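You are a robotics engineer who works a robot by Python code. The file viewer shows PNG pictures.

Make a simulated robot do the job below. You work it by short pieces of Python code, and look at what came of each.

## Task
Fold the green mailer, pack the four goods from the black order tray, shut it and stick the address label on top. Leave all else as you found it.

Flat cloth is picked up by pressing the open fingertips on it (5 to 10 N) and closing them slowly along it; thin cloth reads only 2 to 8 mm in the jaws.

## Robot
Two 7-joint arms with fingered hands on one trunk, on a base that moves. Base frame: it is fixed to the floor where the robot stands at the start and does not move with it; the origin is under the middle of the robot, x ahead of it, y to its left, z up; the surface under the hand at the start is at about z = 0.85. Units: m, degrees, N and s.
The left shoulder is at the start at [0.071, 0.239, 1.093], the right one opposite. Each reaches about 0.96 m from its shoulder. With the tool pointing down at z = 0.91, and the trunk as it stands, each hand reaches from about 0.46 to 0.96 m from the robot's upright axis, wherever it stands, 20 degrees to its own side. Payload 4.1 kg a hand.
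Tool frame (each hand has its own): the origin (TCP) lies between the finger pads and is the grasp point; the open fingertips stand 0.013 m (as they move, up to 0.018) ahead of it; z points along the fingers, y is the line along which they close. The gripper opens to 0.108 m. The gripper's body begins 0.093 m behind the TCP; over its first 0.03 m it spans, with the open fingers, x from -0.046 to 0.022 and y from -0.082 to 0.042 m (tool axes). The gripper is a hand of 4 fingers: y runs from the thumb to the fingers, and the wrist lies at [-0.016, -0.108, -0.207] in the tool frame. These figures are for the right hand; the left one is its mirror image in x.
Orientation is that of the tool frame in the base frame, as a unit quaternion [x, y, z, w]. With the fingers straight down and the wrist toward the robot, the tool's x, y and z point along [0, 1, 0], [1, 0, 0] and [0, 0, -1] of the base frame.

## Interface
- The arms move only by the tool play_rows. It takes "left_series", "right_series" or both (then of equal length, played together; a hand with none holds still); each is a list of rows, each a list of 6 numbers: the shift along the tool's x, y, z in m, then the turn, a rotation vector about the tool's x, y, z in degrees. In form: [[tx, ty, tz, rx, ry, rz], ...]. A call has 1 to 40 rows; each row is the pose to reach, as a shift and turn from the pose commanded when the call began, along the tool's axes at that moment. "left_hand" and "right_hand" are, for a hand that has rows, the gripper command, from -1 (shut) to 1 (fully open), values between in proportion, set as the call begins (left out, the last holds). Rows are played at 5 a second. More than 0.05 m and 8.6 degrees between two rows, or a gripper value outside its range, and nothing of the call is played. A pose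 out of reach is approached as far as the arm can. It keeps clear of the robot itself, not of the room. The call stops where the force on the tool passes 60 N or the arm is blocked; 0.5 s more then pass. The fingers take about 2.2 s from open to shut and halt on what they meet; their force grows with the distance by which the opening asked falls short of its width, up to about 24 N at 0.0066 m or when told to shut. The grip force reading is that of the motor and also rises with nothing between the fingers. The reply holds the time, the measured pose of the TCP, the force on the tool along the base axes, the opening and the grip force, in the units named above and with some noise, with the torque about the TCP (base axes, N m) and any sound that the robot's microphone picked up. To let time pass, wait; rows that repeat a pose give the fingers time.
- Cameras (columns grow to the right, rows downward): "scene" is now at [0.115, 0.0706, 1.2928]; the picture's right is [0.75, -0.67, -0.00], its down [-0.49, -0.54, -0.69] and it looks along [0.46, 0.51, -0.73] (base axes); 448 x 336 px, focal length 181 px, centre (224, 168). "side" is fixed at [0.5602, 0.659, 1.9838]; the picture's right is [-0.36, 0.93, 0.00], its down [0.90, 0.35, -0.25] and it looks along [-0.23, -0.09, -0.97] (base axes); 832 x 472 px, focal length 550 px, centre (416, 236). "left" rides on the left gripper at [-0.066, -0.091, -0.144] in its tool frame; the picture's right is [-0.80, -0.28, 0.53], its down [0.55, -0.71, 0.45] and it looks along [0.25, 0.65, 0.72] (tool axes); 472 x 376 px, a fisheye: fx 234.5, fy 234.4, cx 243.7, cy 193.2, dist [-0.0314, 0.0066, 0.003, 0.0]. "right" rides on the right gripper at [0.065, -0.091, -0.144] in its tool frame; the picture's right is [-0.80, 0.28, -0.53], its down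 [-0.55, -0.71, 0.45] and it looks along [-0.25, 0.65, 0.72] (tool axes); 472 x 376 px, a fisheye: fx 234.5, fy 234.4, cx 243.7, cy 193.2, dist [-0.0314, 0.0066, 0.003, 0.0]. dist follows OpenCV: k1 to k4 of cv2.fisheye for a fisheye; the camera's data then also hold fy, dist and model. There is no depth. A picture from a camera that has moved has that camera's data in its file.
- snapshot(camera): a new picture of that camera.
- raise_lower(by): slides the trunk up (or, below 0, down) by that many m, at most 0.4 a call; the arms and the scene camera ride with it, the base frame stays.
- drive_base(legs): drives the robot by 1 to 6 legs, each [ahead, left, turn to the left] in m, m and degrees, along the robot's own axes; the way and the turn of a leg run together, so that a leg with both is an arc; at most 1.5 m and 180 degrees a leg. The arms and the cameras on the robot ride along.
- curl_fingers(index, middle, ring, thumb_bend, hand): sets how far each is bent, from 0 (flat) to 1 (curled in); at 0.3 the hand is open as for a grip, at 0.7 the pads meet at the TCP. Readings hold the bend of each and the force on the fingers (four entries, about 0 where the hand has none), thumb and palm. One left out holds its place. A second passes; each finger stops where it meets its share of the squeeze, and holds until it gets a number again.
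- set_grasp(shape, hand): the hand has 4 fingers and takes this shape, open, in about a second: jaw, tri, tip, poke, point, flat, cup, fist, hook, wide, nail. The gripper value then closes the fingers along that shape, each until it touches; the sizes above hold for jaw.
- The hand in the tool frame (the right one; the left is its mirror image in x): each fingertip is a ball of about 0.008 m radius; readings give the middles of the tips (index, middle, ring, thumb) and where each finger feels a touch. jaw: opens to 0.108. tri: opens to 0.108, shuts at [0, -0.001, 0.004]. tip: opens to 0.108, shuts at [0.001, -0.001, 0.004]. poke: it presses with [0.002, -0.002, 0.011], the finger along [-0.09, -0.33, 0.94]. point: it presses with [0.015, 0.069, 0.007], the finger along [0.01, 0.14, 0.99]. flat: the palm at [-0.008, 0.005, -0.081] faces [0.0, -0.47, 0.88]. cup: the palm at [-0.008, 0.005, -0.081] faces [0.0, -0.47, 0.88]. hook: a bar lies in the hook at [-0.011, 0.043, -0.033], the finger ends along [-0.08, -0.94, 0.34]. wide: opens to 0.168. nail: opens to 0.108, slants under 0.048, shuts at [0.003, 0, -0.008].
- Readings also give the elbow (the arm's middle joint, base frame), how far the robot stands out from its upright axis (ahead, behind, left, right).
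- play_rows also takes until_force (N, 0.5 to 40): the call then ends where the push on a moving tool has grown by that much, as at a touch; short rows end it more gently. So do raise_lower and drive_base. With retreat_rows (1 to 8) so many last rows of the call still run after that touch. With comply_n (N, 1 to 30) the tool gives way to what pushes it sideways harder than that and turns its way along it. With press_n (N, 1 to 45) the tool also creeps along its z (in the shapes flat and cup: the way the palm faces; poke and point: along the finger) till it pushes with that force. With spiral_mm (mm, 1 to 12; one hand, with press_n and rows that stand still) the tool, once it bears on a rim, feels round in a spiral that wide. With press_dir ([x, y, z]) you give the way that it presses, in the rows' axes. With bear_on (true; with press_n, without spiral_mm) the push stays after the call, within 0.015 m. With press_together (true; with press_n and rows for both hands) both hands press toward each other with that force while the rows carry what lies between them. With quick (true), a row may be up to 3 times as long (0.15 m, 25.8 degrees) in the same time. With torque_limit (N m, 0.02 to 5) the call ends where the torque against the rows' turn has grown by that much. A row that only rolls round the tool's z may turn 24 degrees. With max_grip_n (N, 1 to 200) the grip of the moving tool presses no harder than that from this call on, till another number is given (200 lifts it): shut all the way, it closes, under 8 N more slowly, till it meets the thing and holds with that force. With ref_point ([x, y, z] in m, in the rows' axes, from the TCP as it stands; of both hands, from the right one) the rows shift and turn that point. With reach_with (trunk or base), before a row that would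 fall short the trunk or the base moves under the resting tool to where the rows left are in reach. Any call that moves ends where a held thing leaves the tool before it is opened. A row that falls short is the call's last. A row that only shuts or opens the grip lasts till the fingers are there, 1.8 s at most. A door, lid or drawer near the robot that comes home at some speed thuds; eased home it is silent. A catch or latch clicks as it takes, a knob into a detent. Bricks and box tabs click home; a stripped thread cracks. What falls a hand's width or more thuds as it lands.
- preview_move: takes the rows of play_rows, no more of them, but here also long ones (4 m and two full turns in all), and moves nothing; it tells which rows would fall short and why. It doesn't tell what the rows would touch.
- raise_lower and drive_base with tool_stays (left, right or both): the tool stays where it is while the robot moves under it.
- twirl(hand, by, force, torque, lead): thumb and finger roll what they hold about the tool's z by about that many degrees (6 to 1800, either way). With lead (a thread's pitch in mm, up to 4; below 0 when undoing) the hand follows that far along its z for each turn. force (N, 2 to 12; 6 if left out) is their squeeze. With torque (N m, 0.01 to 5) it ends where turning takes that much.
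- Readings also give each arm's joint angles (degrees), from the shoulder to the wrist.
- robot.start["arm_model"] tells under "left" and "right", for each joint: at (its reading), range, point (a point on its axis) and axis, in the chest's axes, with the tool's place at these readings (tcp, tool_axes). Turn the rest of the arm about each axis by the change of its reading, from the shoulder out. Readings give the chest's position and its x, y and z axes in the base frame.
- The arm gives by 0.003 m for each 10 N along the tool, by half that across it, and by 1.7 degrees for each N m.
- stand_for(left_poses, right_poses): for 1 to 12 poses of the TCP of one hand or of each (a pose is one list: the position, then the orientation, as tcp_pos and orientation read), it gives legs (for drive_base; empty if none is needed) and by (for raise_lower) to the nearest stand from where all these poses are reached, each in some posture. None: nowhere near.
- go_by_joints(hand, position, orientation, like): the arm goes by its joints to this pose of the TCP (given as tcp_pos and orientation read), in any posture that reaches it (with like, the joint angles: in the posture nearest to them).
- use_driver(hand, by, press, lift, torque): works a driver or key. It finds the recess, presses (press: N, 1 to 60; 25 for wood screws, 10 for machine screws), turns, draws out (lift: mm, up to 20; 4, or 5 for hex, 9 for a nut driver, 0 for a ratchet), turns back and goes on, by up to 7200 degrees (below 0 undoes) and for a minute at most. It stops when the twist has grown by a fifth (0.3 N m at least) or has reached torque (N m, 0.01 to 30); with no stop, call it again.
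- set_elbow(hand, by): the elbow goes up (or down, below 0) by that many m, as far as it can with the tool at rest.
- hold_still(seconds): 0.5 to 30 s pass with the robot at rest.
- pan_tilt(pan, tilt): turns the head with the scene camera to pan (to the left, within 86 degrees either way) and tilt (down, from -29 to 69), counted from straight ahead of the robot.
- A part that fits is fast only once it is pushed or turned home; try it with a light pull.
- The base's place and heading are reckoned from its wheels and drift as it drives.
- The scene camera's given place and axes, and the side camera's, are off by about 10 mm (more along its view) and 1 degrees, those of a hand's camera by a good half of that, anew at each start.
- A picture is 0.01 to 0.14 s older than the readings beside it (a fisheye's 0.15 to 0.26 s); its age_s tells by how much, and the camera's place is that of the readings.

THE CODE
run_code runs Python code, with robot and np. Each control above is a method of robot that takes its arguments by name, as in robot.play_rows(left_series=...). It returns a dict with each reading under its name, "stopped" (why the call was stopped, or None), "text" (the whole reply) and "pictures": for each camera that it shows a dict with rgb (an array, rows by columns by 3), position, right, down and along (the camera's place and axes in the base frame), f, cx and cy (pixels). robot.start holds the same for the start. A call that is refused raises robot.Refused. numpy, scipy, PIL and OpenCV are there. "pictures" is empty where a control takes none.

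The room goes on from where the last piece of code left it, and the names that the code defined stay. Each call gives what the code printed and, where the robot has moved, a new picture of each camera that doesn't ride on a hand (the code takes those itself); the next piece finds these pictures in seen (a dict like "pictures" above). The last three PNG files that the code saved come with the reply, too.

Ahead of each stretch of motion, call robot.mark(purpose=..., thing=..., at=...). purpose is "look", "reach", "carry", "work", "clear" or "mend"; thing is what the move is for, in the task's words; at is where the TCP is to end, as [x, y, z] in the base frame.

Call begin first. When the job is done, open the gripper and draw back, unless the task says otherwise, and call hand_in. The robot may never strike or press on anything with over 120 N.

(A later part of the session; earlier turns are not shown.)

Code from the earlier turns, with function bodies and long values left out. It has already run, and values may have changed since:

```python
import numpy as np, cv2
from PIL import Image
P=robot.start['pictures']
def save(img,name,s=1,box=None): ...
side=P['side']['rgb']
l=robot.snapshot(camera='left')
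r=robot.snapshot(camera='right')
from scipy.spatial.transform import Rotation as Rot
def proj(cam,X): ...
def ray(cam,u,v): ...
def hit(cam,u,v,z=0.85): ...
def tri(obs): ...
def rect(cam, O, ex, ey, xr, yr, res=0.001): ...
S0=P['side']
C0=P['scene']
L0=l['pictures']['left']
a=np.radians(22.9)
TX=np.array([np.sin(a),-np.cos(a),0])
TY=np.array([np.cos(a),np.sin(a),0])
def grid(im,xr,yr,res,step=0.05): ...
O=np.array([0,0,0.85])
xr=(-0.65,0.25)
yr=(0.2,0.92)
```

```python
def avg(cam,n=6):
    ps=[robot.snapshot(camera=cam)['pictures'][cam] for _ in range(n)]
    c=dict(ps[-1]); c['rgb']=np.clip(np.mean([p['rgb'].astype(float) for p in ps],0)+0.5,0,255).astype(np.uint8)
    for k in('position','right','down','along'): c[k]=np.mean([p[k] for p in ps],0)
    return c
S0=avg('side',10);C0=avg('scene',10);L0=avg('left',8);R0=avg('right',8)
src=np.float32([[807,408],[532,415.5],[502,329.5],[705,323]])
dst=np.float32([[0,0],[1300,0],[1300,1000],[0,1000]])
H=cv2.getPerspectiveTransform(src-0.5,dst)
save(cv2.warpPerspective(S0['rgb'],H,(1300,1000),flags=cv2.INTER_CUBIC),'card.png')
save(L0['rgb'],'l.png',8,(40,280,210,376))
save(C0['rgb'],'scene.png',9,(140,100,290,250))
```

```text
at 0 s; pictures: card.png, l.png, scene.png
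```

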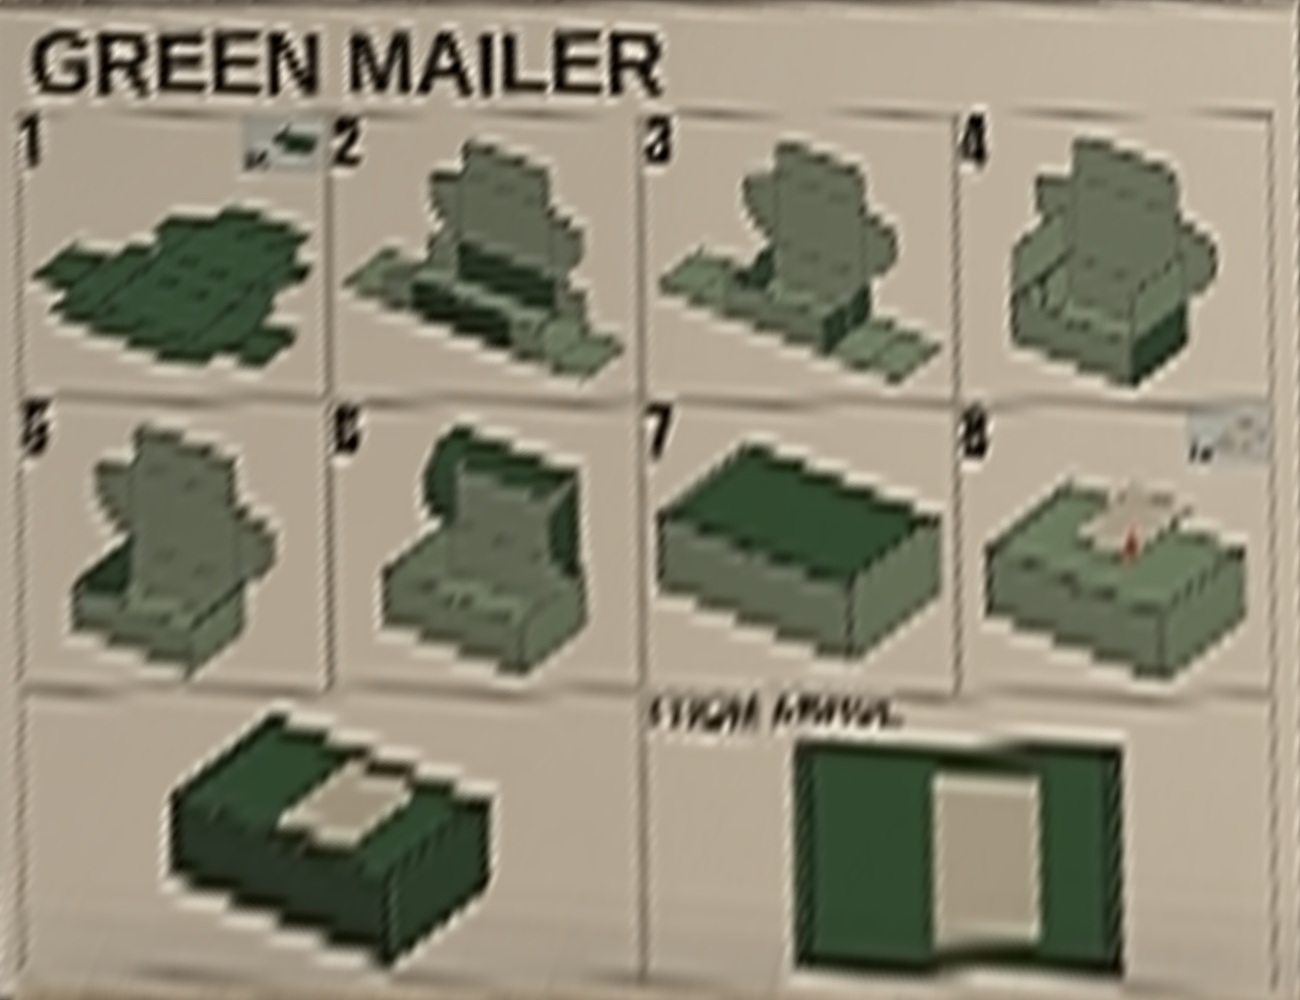

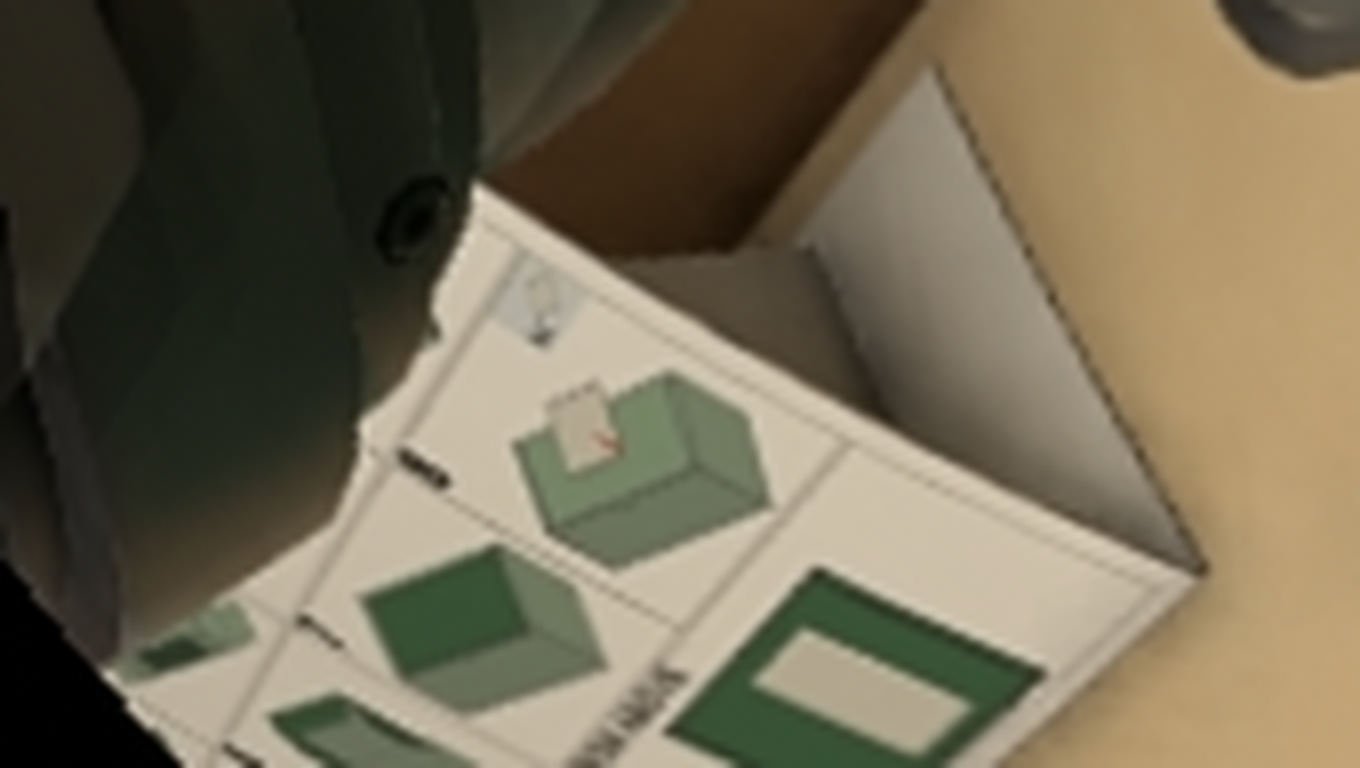

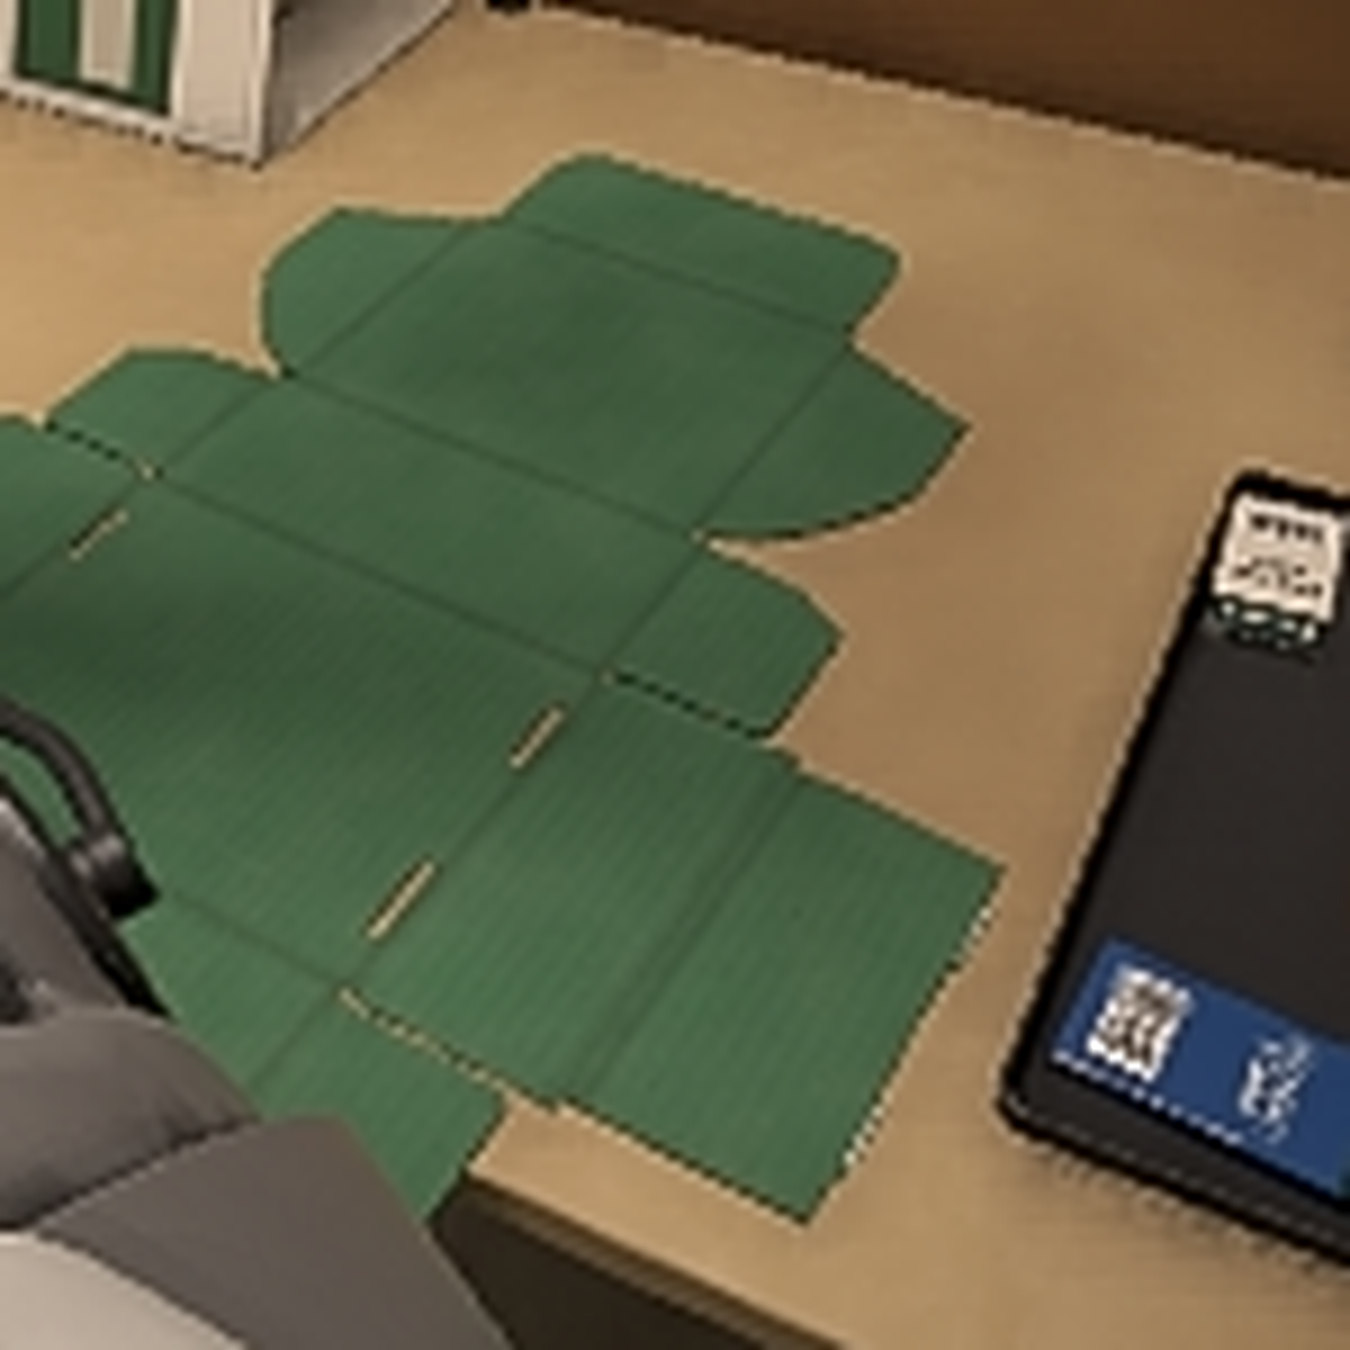

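```python
AM=robot.start['arm_model']
def rv(w): return Rot.from_rotvec(w).as_matrix()
def rodr(a,t):
    K=np.array([[0,-a[2],a[1]],[a[2],0,-a[0]],[-a[1],a[0],0]]); return np.eye(3)+np.sin(t)*K+(1-np.cos(t))*K@K
ARM={}
for h in('left','right'):
    m=AM[h]; ax=np.array(m['axis']); ax/=np.linalg.norm(ax,axis=1)[:,None]
    U,_,Vt=np.linalg.svd(np.array(m['tool_axes']).T)
    ARM[h]=dict(q0=np.array(m['at']),rng=np.array(m['range']),pt=np.array(m['point']),ax=ax,tcp=np.array(m['tcp']),R=U@Vt)
def fk(h,q):
    m=ARM[h];R=np.eye(3);t=np.zeros(3);pts=[];axs=[]
    for i in range(7):
        pts.append(R@m['pt'][i]+t);axs.append(R@m['ax'][i])
        Ri=rodr(m['ax'][i],np.radians(q[i]-m['q0'][i]));t=t+R@(m['pt'][i]-Ri@m['pt'][i]);R=R@Ri
    return R@m['tcp']+t,R@m['R'],np.array(pts),np.array(axs)
def ik(h,p,R,q,it=60,pull=None):
    q=np.array(q,float);lo,hi=ARM[h]['rng'].T
    for _ in range(it):
        pp,RR,pts,axs=fk(h,q)
        e=np.r_[p-pp,0.3*Rot.from_matrix(R@RR.T).as_rotvec()]
        if np.linalg.norm(e)<2e-4: break
        J=np.vstack([np.cross(axs,pp-pts).T,0.3*axs.T])
        w=np.ones(7)
        for _ in range(3):
            Jw=J*w; dq=w*(Jw.T@np.linalg.solve(Jw@Jw.T+1e-4*np.eye(6),e))
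            bad=((q>=hi-2.01)&(dq>0))|((q<=lo+2.01)&(dq<0))
            if not (bad&(w>0)).any(): break
            w[bad]=0
        s=min(1,0.35/max(1e-9,np.abs(dq).max()))
        q=np.clip(q+np.degrees(dq*s),lo+2,hi-2)
    return q,np.linalg.norm(e)
for h in ARM:
    p,R,pts,axs=fk(h,np.zeros(7)); print(h,p.round(3));print(R.round(2));print(np.c_[pts,axs].round(3))
    p,R,pts,axs=fk(h,ARM[h]['q0']); print('in tool',((pts-p)@R).round(3)[4:],(axs@R).round(3)[6])
print(robot.start['text'])
print([x for x in dir(robot) if not x.startswith('_')])
```

```text
left [ 0.031  0.288 -0.942]
[[-0.   0.8 -0.6]
 [ 1.   0.   0. ]
 [ 0.  -0.6 -0.8]]
[[ 0.066  0.163  0.001  0.001 -0.955 -0.298]
 [ 0.066  0.237  0.001  1.     0.     0.004]
 [ 0.067  0.237 -0.114 -0.004 -0.003  1.   ]
 [ 0.099  0.238 -0.382  0.    -1.    -0.002]
 [ 0.068  0.238 -0.487 -0.004 -0.003  1.   ]
 [ 0.069  0.304 -0.712  0.    -1.    -0.003]
 [ 0.069  0.304 -0.767 -0.004 -0.003  1.   ]]
in tool [[ 0.087 -0.275 -0.06 ]
 [ 0.016 -0.108 -0.207]
 [ 0.016 -0.075 -0.163]] [-0.    -0.602 -0.799]
right [ 0.031 -0.289 -0.944]
[[ 0.   0.8 -0.6]
 [ 1.   0.   0. ]
 [ 0.  -0.6 -0.8]]
[[ 0.066 -0.168  0.    -0.001 -0.956  0.293]
 [ 0.066 -0.242 -0.    -1.     0.    -0.004]
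 [ 0.067 -0.242 -0.115  0.004  0.002 -1.   ]
 [ 0.099 -0.241 -0.383 -0.    -1.    -0.002]
 [ 0.068 -0.241 -0.489  0.004  0.002 -1.   ]
 [ 0.069 -0.305 -0.713 -0.    -1.    -0.002]
 [ 0.069 -0.305 -0.768  0.004  0.002 -1.   ]]
in tool [[-0.248 -0.133 -0.196]
 [-0.016 -0.108 -0.207]
 [-0.016 -0.075 -0.163]] [0.    0.602 0.799]
time: 0.0
left_tcp_pos: [0.4661, 0.5019, 1.0537]
left_orientation: [0.707, 0.707, -0.001, 0.0]
left_force: [-0.9, -0.2, 0.9]
left_moment: [0.02, -0.04, -0.01]
left_grip_width: 0.1078
left_finger_force: 0.1
left_shape: jaw
left_bend: [0.3, 0.3, 0.3, 0.3]
left_finger forces: [0.0, 0.0, 0.0, 0.0, 0.0, 0.0]
left_fingertips: [[-0.0084, 0.0616, 0.0044], [0.0098, 0.0609, 0.0043], [0.0275, 0.0623, -0.0003], [0.007, -0.0608, 0.0021]]
left_joint angles: [3.0, 80.4, 33.5, 128.9, 82.6, -94.4, 34.0]
left_elbow: [0.1073, 0.617, 1.0478]
right_tcp_pos: [0.6634, 0.1295, 1.0429]
right_orientation: [0.707, 0.707, -0.002, -0.001]
right_force: [0.7, -0.7, 0.1]
right_moment: [-0.01, 0.01, -0.02]
right_grip_width: 0.1076
right_finger_force: 0.1
right_shape: jaw
right_bend: [0.3, 0.3, 0.3, 0.3]
right_finger forces: [0.0, 0.0, 0.0, 0.0, 0.0, 0.0]
right_fingertips: [[0.0083, 0.0606, 0.0034], [-0.01, 0.0627, 0.0041], [-0.0274, 0.0623, -0.0008], [-0.0061, -0.0611, 0.0021]]
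right_joint angles: [102.7, 22.1, -65.2, 69.6, -114.6, 88.4, -112.7]
right_elbow: [0.467, -0.2083, 1.2141]
trunk travel left (down, up): [-0.6, 0.34]
robot x, y, heading: [-0.0009, 0.0007, -0.1]
stands out: [0.745, 0.289, 0.698, 0.303]
chest position: [0.0039, 0.0027, 1.0928]
chest axes: [[1.0, 0.0, -0.0036], [0.0, 1.0, -0.0025], [0.0036, 0.0025, 1.0]]
head pan, tilt: [48.2, 46.5]
['Refused', 'start']
at 0 s; pictures: none, as the robot has not moved
```

```python
xr=(-1.3,0.7);yr=(-0.9,0.5)
im=rect(S0,np.zeros(3),TX,TY,xr,yr,0.002)
im=np.clip(im.astype(float)*1.8,0,255).astype(np.uint8)
save(grid(im,xr,yr,0.002,0.1),'floor.png')
```

```text
at 0 s; pictures: floor.png
```

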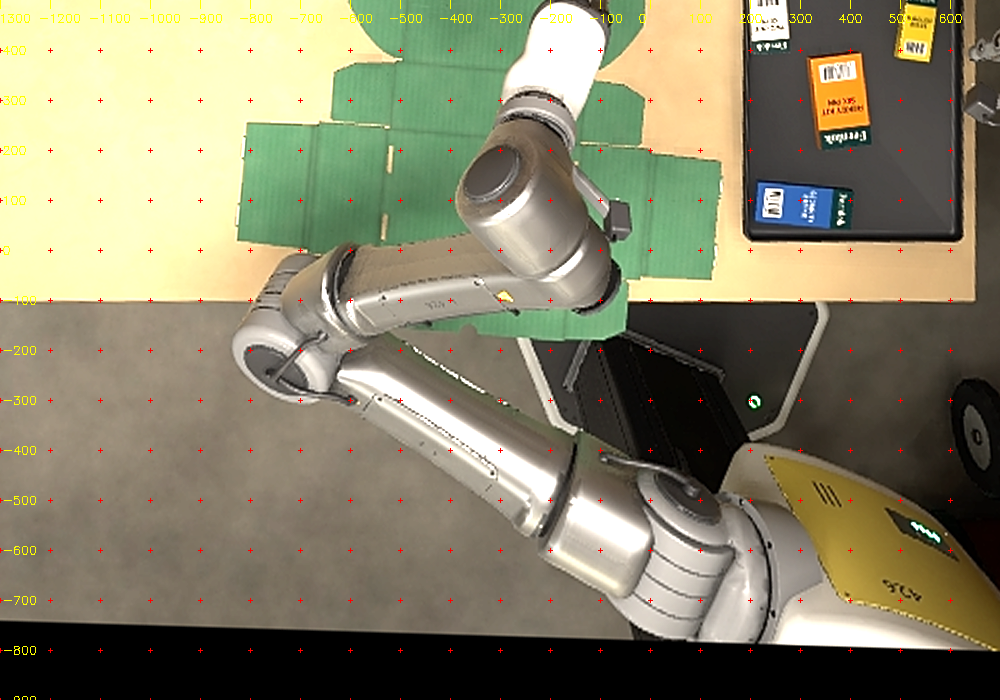

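```python
def unit(v): v=np.asarray(v,float); return v/np.linalg.norm(v)
def ori(z,y):
    z=unit(z); y=np.asarray(y,float); y=unit(y-z*(y@z)); return np.c_[np.cross(y,z),y,z]
def Rx(d): return rv([np.radians(d),0,0])
def Ry(d): return rv([0,np.radians(d),0])
def Rz(d): return rv([0,0,np.radians(d)])
NOM=ori([0,0,-1],[0,1,0])
B2C=np.array([[0,1,0],[-1,0,0],[0,0,1.]])
keys=[('right',[0,-135,2],Rx(60)@NOM),('right',[40,-135,2],Rz(30)@Rx(60)@NOM),('right',[30,-60,55],Rx(-20)@NOM),
('left',[0,0,12],Rz(-90)@NOM),('left',[0,0,12],Rx(20)@Rz(-90)@NOM),('right',[108,0,40],Rz(90)@NOM),('right',[160,110,5],Rz(90)@Rx(60)@NOM),
('right',[160,110,5],Rz(90)@Rx(-30)@NOM),('left',[-90,0,45],Ry(-60)@NOM),('right',[0,150,200],Rx(30)@NOM),('right',[150,0,45],Ry(60)@NOM)]
rs=np.random.RandomState(0)
def sols(h,p,R,n=10):
    out=[];sg=1 if h=='left' else -1
    for i in range(n):
        q=np.array([rs.uniform(0,70),rs.uniform(10,80),rs.uniform(-40,40),rs.uniform(50,110),rs.uniform(-120,120),rs.uniform(-80,80),rs.uniform(-120,120)])
        q,e=ik(h,p,R,q)
        if e<1e-3:
            lo,hi=ARM[h]['rng'].T; out.append((min((q-lo).min(),(hi-q).min()),q))
    return sorted(out,key=lambda t:-t[0])
for D in(0.55,0.62):
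  for dz in(0.1,0.2,0.3):
    row=[]
    for h,p,R in keys:
        pc=B2C@(np.array(p)/1000)+[D,0,0.85-1.093-dz]; s=sols(h,pc,B2C@R)
        row.append(int(s[0][0]) if s else -1)
    print(D,dz,row)
for h,p,R in keys:
    pc=B2C@(np.array(p)/1000)+[0.6,0,0.85-1.093-0.2]; s=sols(h,pc,B2C@R,16)
    print(h,p,[x[1].round().astype(int).tolist() for x in s[:3]])
```

```text
0.55 0.1 [36, 24, 15, 34, 24, 37, 30, 44, 37, 25, 36]
0.55 0.2 [38, 33, 27, 43, 38, 54, -1, 40, 38, 32, 40]
0.55 0.3 [36, 43, 33, 53, 47, 44, -1, 50, 53, 42, 50]
0.62 0.1 [20, 33, 48, 51, 40, 55, -1, 49, 30, 34, 32]
0.62 0.2 [4, 35, 30, 55, 45, 46, -1, 47, 40, 41, 41]
0.62 0.3 [25, 30, 32, 45, 54, 62, -1, -1, 61, 40, 64]
right [0, -135, 2] [[-13, 5, -43, 89, -119, -46, 117], [-14, 4, -42, 89, -121, -44, 118], [-29, -12, -37, 108, 50, 23, -75]]
right [40, -135, 2] [[12, 39, -69, 95, -104, -46, 137], [-19, 12, -37, 109, 17, 10, -18], [-20, 10, -35, 106, 1, 12, -4]]
right [30, -60, 55] [[73, 36, -82, 93, -118, 72, -103], [92, 33, -109, 92, -104, 52, -94], [97, 30, -116, 92, -100, 47, -92]]
left [0, 0, 12] [[55, 33, -67, 91, 82, -52, -31], [56, 31, -67, 67, -81, 52, 120], [52, 29, -60, 67, -87, 57, 121]]
left [0, 0, 12] [[35, 24, -37, 84, -120, 60, 120], [32, 23, -46, 103, 46, -64, -38], [41, 31, -59, 103, 49, -53, -28]]
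right [108, 0, 40] [[60, 47, -79, 75, -63, 48, 110], [48, 41, -53, 73, -84, 63, 115], [45, 41, -50, 98, 83, -65, -40]]
right [160, 110, 5] []
right [160, 110, 5] [[75, 29, -92, 62, 96, -61, -44], [59, 23, -57, 61, 67, -81, -48], [60, 20, -40, 36, -122, 81, 107]]
left [-90, 0, 45] [[20, 43, -47, 105, 41, -19, 74], [16, 39, -39, 106, 48, -26, 63], [16, 37, -38, 106, 49, -27, 61]]
right [0, 150, 200] [[67, 30, -80, 96, 3, -76, 96], [47, 15, -50, 92, -13, -75, 66], [40, 3, -36, 90, -22, -71, 50]]
right [150, 0, 45] [[26, 55, -62, 99, 12, -1, 111], [23, 53, -54, 105, 45, -10, 77], [22, 53, -52, 105, 48, -11, 73]]
at 0 s; pictures: none, as the robot has not moved
```

```python
LOG=[]
ST=dict(robot.start)
def upd(r):
    global ST
    ST={**ST,**{k:v for k,v in r.items() if k!='pictures'}}; LOG.append(ST); return r
VIEWS=[dict(st=ST,side=S0,scene=C0,left=L0,right=R0)]
th=np.radians(18.9); cB=-0.352*TX+0.392*TY
d=cB[:2]-0.55*np.array([np.cos(th),np.sin(th)])
leg=(Rz(-9.45)[:2,:2]@d)/(np.sin(th/2)/(th/2))
print(d,leg)
robot.mark(purpose='reach',thing='green mailer',at=[cB[0],cB[1],1.2])
r=upd(robot.drive_base(legs=[[float(leg[0]),float(leg[1]),18.9]])); print(r['stopped'],r['robot x, y, heading'])
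r=upd(robot.raise_lower(by=0.15))
r=upd(robot.pan_tilt(pan=0,tilt=50)); print(r['text'])
```

```text
[-0.2962139   0.29863927] [-0.24426738  0.34478201]
None [-0.297, 0.3062, 19.1]
time: 7.0
left_tcp_pos: [-0.0168, 0.9295, 1.2026]
left_orientation: [0.58, 0.815, -0.001, -0.001]
left_force: [0.4, 0.6, -0.2]
left_moment: [-0.02, 0.0, -0.01]
left_grip_width: 0.1078
left_finger_force: 0.1
left_shape: jaw
left_bend: [0.3, 0.3, 0.3, 0.3]
left_finger forces: [0.1, 0.1, 0.1, 0.0, 0.0, 0.0]
left_fingertips: [[-0.0084, 0.0616, 0.0044], [0.0098, 0.0609, 0.0043], [0.0275, 0.0623, -0.0003], [0.007, -0.0608, 0.0021]]
left_joint angles: [3.0, 80.4, 33.7, 128.9, 82.8, -94.6, 34.0]
left_elbow: [-0.3968, 0.9231, 1.2008]
right_tcp_pos: [0.2918, 0.6446, 1.1927]
right_orientation: [0.58, 0.815, -0.002, 0.0]
right_force: [0.5, -0.4, 0.7]
right_moment: [0.02, 0.0, 0.01]
right_grip_width: 0.1076
right_finger_force: 0.0
right_shape: jaw
right_bend: [0.3, 0.3, 0.3, 0.3]
right_finger forces: [0.0, 0.0, 0.0, 0.0, 0.0, 0.0]
right_fingertips: [[0.0083, 0.0606, 0.0034], [-0.01, 0.0627, 0.0041], [-0.0274, 0.0623, -0.0008], [-0.0061, -0.0611, 0.0021]]
right_joint angles: [102.6, 22.1, -65.0, 69.6, -114.8, 88.7, -112.8]
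right_elbow: [0.2124, 0.2584, 1.3638]
trunk travel left (down, up): [-0.75, 0.19]
robot x, y, heading: [-0.2969, 0.3061, 19.1]
stands out: [0.745, 0.289, 0.699, 0.303]
chest position: [-0.2895, 0.3066, 1.2427]
chest axes: [[0.9448, 0.3275, -0.0036], [-0.3275, 0.9448, -0.0024], [0.0026, 0.0035, 1.0]]
head pan, tilt: [0.0, 50.0]
at 7 s; pictures: scene, side
```

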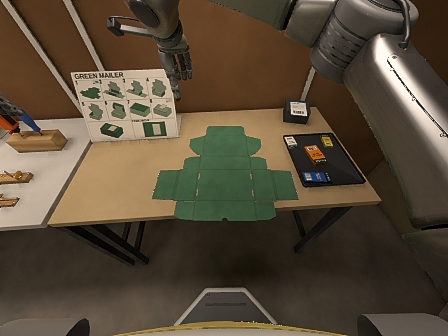

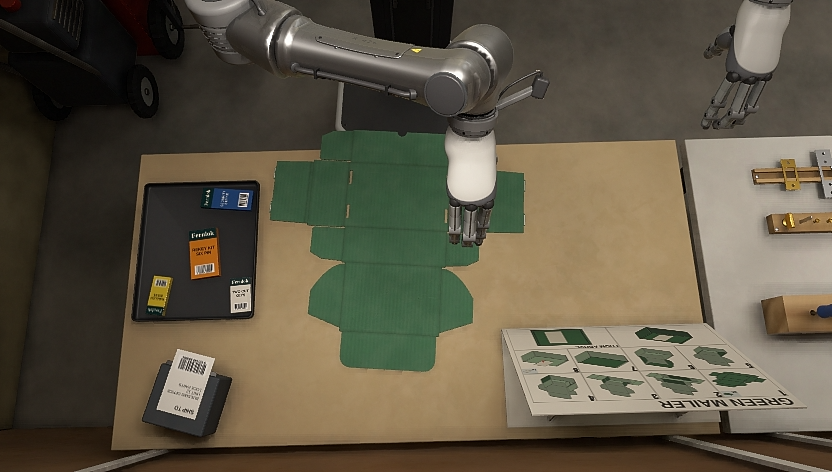

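```python
def view(cams=('side','scene','left','right'),n=4):
    v=dict(st=ST)
    for c in cams: v[c]=avg(c,n)
    VIEWS.append(v); return v
V1=view(n=8)
th=np.radians(18.9)
BX=np.array([np.sin(th),-np.cos(th),0]);BY=np.array([np.cos(th),np.sin(th),0]);BO=np.array([cB[0],cB[1],0.85])
xr=(-0.3,0.3);yr=(-0.17,0.39)
def rect(cam,O,ex,ey,xr,yr,res=0.001,off=0.5):
    xs=np.arange(xr[0],xr[1],res); ys=np.arange(yr[1],yr[0],-res)
    XX,YY=np.meshgrid(xs,ys)
    X=O+XX[...,None]*ex+YY[...,None]*ey
    uv=proj(cam,X).astype(np.float32)
    return cv2.remap(np.ascontiguousarray(cam['rgb']),uv[...,0]-off,uv[...,1]-off,cv2.INTER_CUBIC)
a1=rect(V1['side'],BO,BX,BY,xr,yr,0.0005)
save(grid(a1,xr,yr,0.0005),'a.png')
save(V1['right']['rgb'],'r.png',2.5)
save(V1['left']['rgb'],'l.png',2.5)
```

```text
at 7 s; pictures: a.png, r.png, l.png
```

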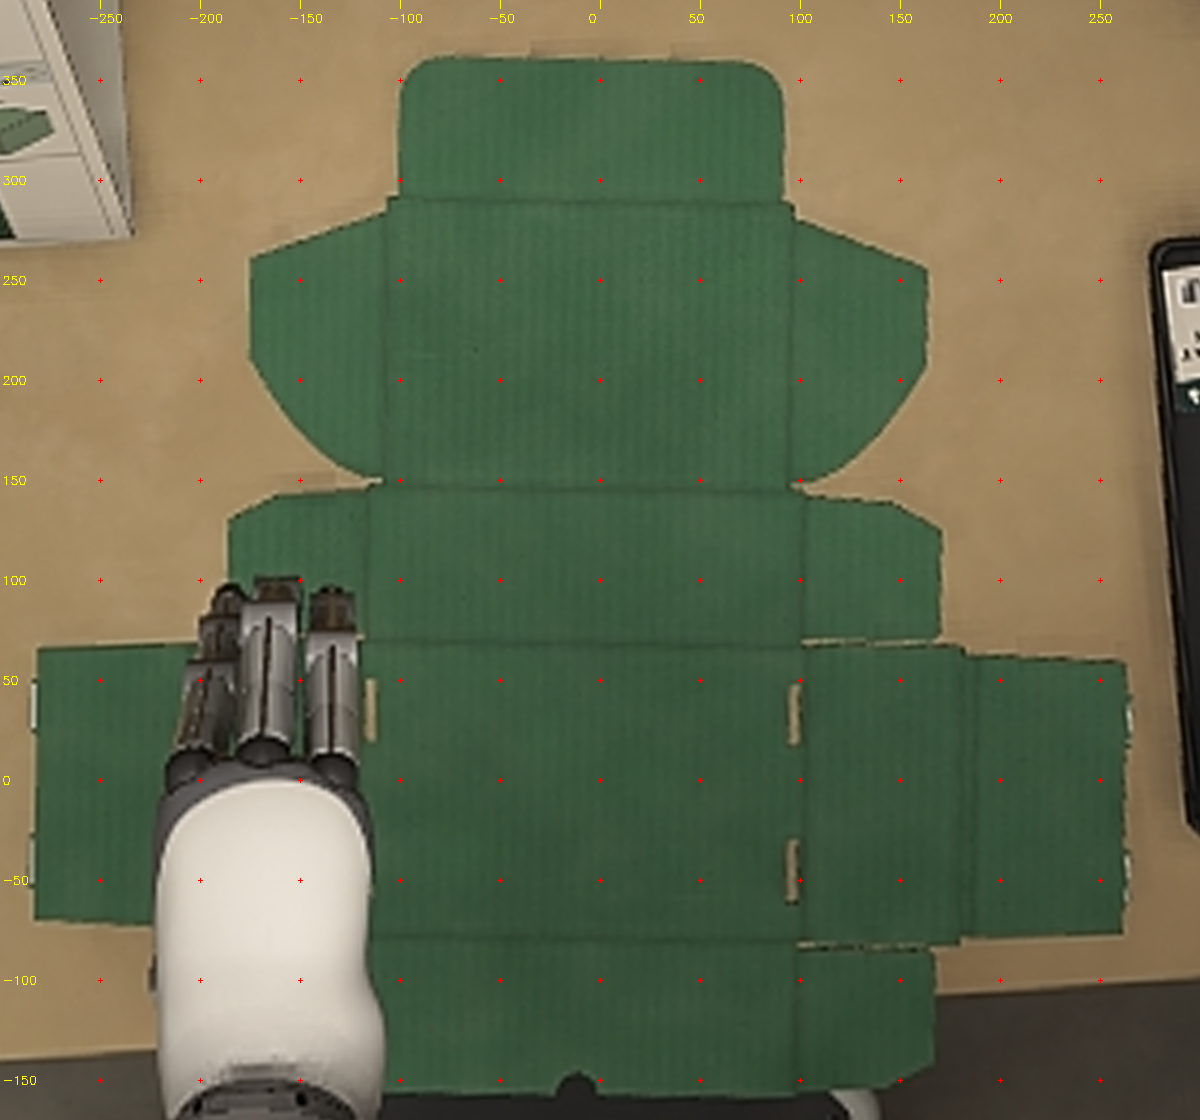

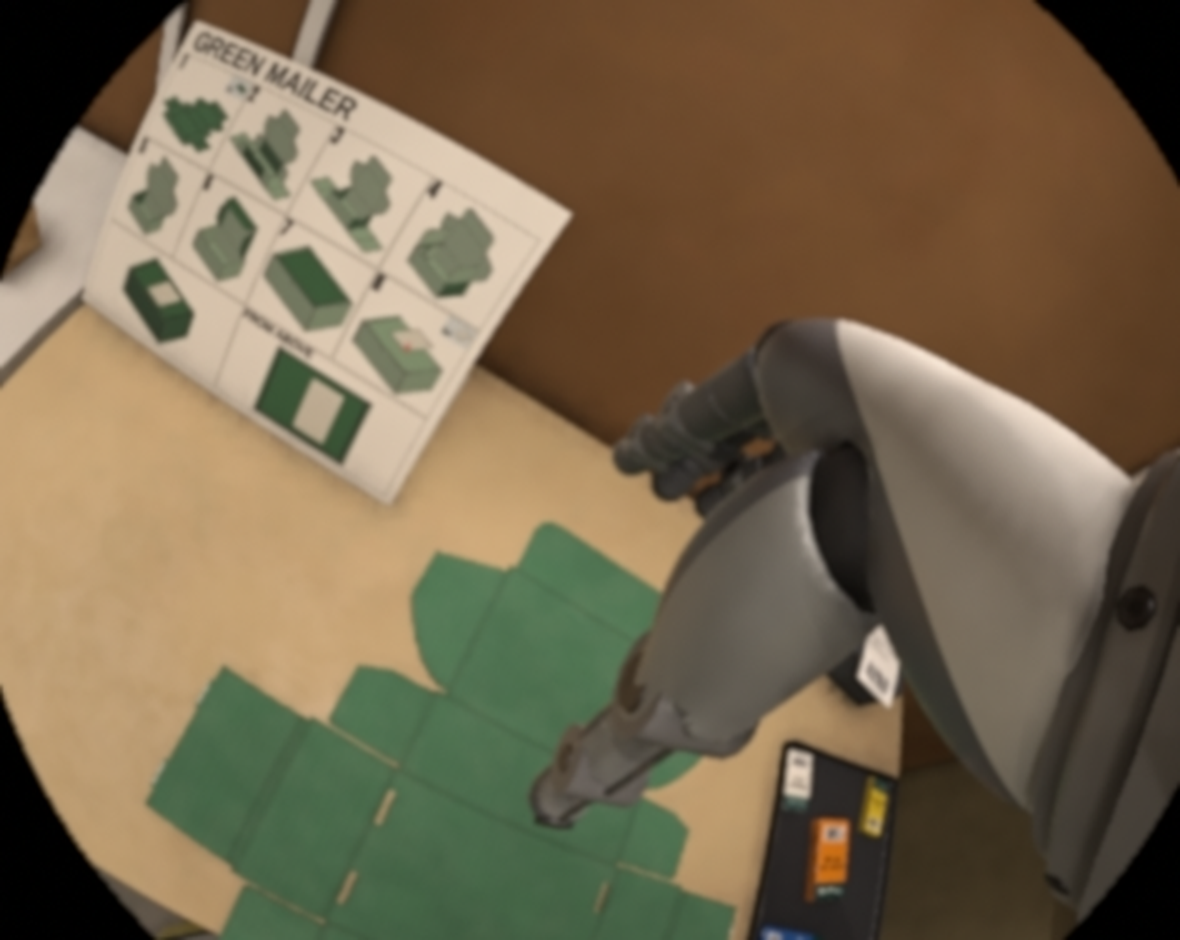

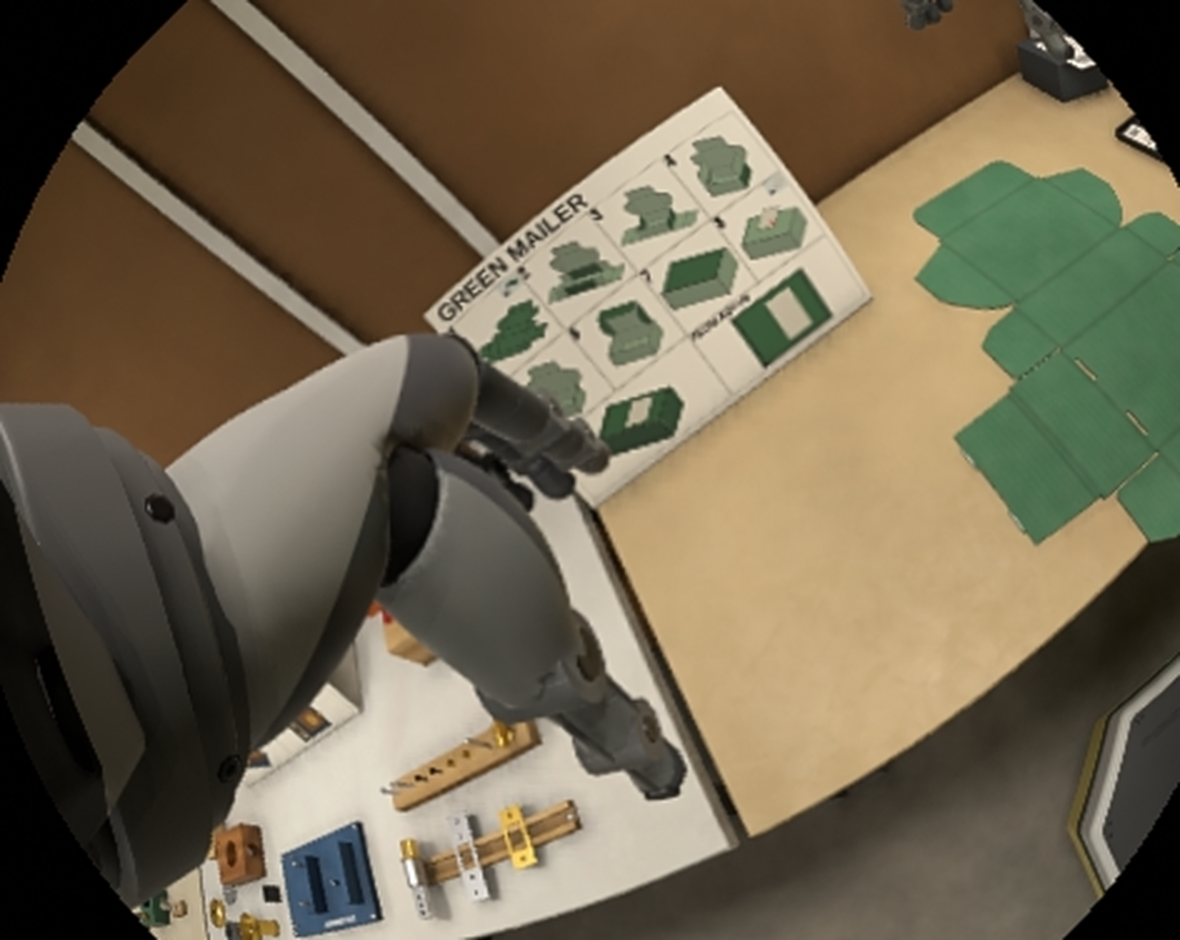

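```python
from scipy.optimize import least_squares
from scipy.ndimage import map_coordinates
def qR(q): return Rot.from_quat(q).as_matrix()
# blank outline (right half, mm), flat
DIM=dict(a=110.5,b=74,hb=77,hf=78,ae=109,le=69,e0=4,e1=74,e2=70.5,e3=57,ec=46,lid=144,al=102,lw=68,w1=64,w2=114,w3=139,af=96,lf=71,rf=20,ho=78,sp=6,hi=77,bi=68.5,bo=74)
def outline(D):
    g=type('o',(),D); yb=g.b; yl=yb+g.hb; yf=yl+g.lid; segs=[]
    x1=g.a+g.ho; x2=x1+g.sp; x3=x2+g.hi
    segs+=[((0,yf+g.lf),(g.af-g.rf,yf+g.lf)),((g.af,yf+g.lf-g.rf),(g.af,yf+3)),((g.al,yl+g.w3),(g.al+g.lw,yl+g.w2)),((g.al+g.lw,yl+g.w2),(g.al+g.lw,yl+g.w1)),
      ((g.ae+15,yb+g.e1-1.1),(g.ae+g.ec,yb+g.e2)),((g.ae+g.ec,yb+g.e2),(g.ae+g.le,yb+g.e3)),((g.ae+g.le,yb+g.e3),(g.ae+g.le,yb+g.e0+3)),
      ((x2+3,g.bi+2),(x3,g.bi)),((x3,18),(x3,-18)),((x3,-g.bi),(x2+3,-g.bi-2)),
      ((g.ae+g.le,-yb-g.e0-3),(g.ae+g.le,-yb-g.e3)),((g.ae+g.le,-yb-g.e3),(g.ae+g.ec,-yb-g.e2)),((g.ae+g.ec,-yb-g.e2),(g.ae,-yb-g.e1)),((g.ae,-yb-g.hf),(15,-yb-g.hf))]
    return segs
N0=[max(2,int(np.linalg.norm(np.subtract(*s))/7)) for s in outline(DIM)]
def samples(D):
    Pp=[];Nn=[]
    for (p,q),n in zip(outline(D),N0):
        p=np.array(p,float);q=np.array(q,float);t=unit(q-p);nn=np.array([-t[1],t[0]]);L=np.linalg.norm(q-p)
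        for s in np.linspace(3.5,L-3.5,n):
            for m in(1,-1): Pp.append((p+t*s)*[m,1]);Nn.append(nn*[m,1])
    return np.array(Pp)/1000,np.array(Nn)
def corr(cam,c):
    # c: rotation (deg) and shift (mm) in camera axes
    A=np.c_[cam['right'],cam['down'],cam['along']];U,_,Vt=np.linalg.svd(A);A=U@Vt
    o=dict(cam);o['position']=cam['position']+A@(np.array(c[3:6])/1000);A=A@rv(np.radians(c[:3]))
    o['right'],o['down'],o['along']=A.T;return o
def moved(cam,m):
    R=Rz(m[2]);o=dict(cam);o['position']=R@(cam['position']-BO)+BO+[m[0]/1000,m[1]/1000,0]
    for k in('right','down','along'):o[k]=R@cam[k]
    return o
def boxT(pose):
    R=np.c_[BX,BY,[0,0,1]]@Rz(pose[2]);return BO+BX*pose[0]/1000+BY*pose[1]/1000+[0,0,pose[3]/1000],R
def gch(cam):
    im=cam['rgb'].astype(float); return im[...,0]-0.75*im[...,1]
def find_edges(cam,X,Nw,rng=0.012):
    ss=np.linspace(-rng,rng,61); uv=proj(cam,X[:,None,:]+ss[None,:,None]*Nw[:,None,:])
    im=cam['rgb'].astype(float);H,W=im.shape[:2];out=[]
    for i in range(len(X)):
        u=uv[i]
        if not np.isfinite(u).all() or u.min()<2 or u[:,0].max()>W-2 or u[:,1].max()>H-2: continue
        c=np.stack([map_coordinates(im[...,k],[u[:,1]-.5,u[:,0]-.5],order=1) for k in range(3)],1)
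        a=c[:8].mean(0);b=c[-8:].mean(0)
        if not(a[1]>1.2*a[0] and a[1]>1.1*a[2] and b[0]>1.08*b[1] and b[0]>1.3*b[2] and b[0]>90): continue
        f=(c[:,0]-a[0])/(b[0]-a[0]);k=np.where((f[:-1]<.5)&(f[1:]>=.5))[0]
        if len(k)!=1: continue
        k=k[0];t=(.5-f[k])/(f[k+1]-f[k]);out.append((i,u[k]*(1-t)+u[k+1]*t))
    return out
CAL=dict(side=np.zeros(6),scene=np.zeros(6),left=np.zeros(6),right=np.zeros(6))
print(len(samples(DIM)[0]))
# first: pose of the blank as each picture sees it
Pp,Nn=samples(DIM)
def rays(cam,uv): return np.array([ray(cam,*u) for u in uv])
for vi,V in enumerate(VIEWS):
  for c in('side','scene','left','right'):
    pose=np.array([0,0,0,1.5]);cam=V[c]
    for rng in(0.025,0.018,0.012):
        o,R=boxT(pose);E=find_edges(cam,o+np.c_[Pp,0*Pp[:,0]]@R.T,np.c_[Nn,0*Nn[:,0]]@R.T,rng)
        if len(E)<12: break
        idx=[e[0] for e in E];Hh=np.array([hit(cam,*e[1],0.8515) for e in E])
        def res(x):
            o,R=boxT([*x[:3],1.5]);return (((Hh-o)@R)[:,:2]*Nn[idx]).sum(1)*1000-x[3]*(Pp[idx]*Nn[idx]).sum(1)*1000
        s=least_squares(res,[*pose[:3],1],loss='soft_l1');pose[:3]=s.x[:3]
    if len(E)>=12: print(vi,c,len(E),s.x.round(3),np.median(abs(s.fun)).round(2)); V[c+'_E']=E
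```

```text
202
0 side 142 [-9.543 -4.629 -0.811  0.999] 0.55
0 scene 114 [ 2.683  0.52  -0.022  0.994] 0.74
0 left 72 [ 1.625 12.52  -0.517  0.983] 0.34
1 side 142 [-9.556 -4.656 -0.81   0.999] 0.59
1 scene 142 [-1.843  1.796 -0.053  0.998] 0.75
1 left 99 [-14.225   6.428  -0.862   0.985] 0.52
1 right 109 [ 1.292  1.123 -1.348  1.012] 0.63
at 7 s; pictures: none, as the robot has not moved
```

```python
def tool(h,st=None):
    st=st or ST; return np.array(st[h+'_tcp_pos']),qR(st[h+'_orientation'])
def tipsW(h,st=None):
    st=st or ST;p,R=tool(h,st);return p+np.array(st[h+'_fingertips'])@R.T
def ov_tips(cam,hs,s,box,st=None):
    im=np.array(Image.fromarray(cam['rgb']).crop(box).resize(((box[2]-box[0])*s,(box[3]-box[1])*s),Image.BICUBIC))
    im=np.clip(255*(im/255.)**0.7,0,255).astype(np.uint8)
    for h in hs:
        for t in tipsW(h,st):
            w=unit(t-cam['position']);e1=unit(np.cross(w,[0.1,0.2,1]));e2=np.cross(w,e1);an=np.linspace(0,2*np.pi,25)[:,None]
            uv=(proj(cam,t+0.008*(np.cos(an)*e1+np.sin(an)*e2))-box[:2])*s
            if np.isfinite(uv).all(): cv2.polylines(im,[np.round(uv*16).astype(np.int32)],True,(255,0,0),1,cv2.LINE_AA,4)
    return im
save(np.hstack([ov_tips(V1['left'],['left'],6,(180,150,300,340)),ov_tips(V1['right'],['right'],6,(195,150,315,340))]),'a.png')
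save(np.hstack([ov_tips(V1['side'],['right','left'],8,(430,170,510,270),V1['st']),ov_tips(V1['side'],['right','left'],8,(685,40,765,140),V1['st'])]),'b.png')
save(np.hstack([ov_tips(S0,['right','left'],8,(310,250,390,350),VIEWS[0]['st']),ov_tips(S0,['right','left'],8,(60,270,140,370),VIEWS[0]['st'])]),'c.png')
```

```text
at 7 s; pictures: a.png, b.png, c.png
```

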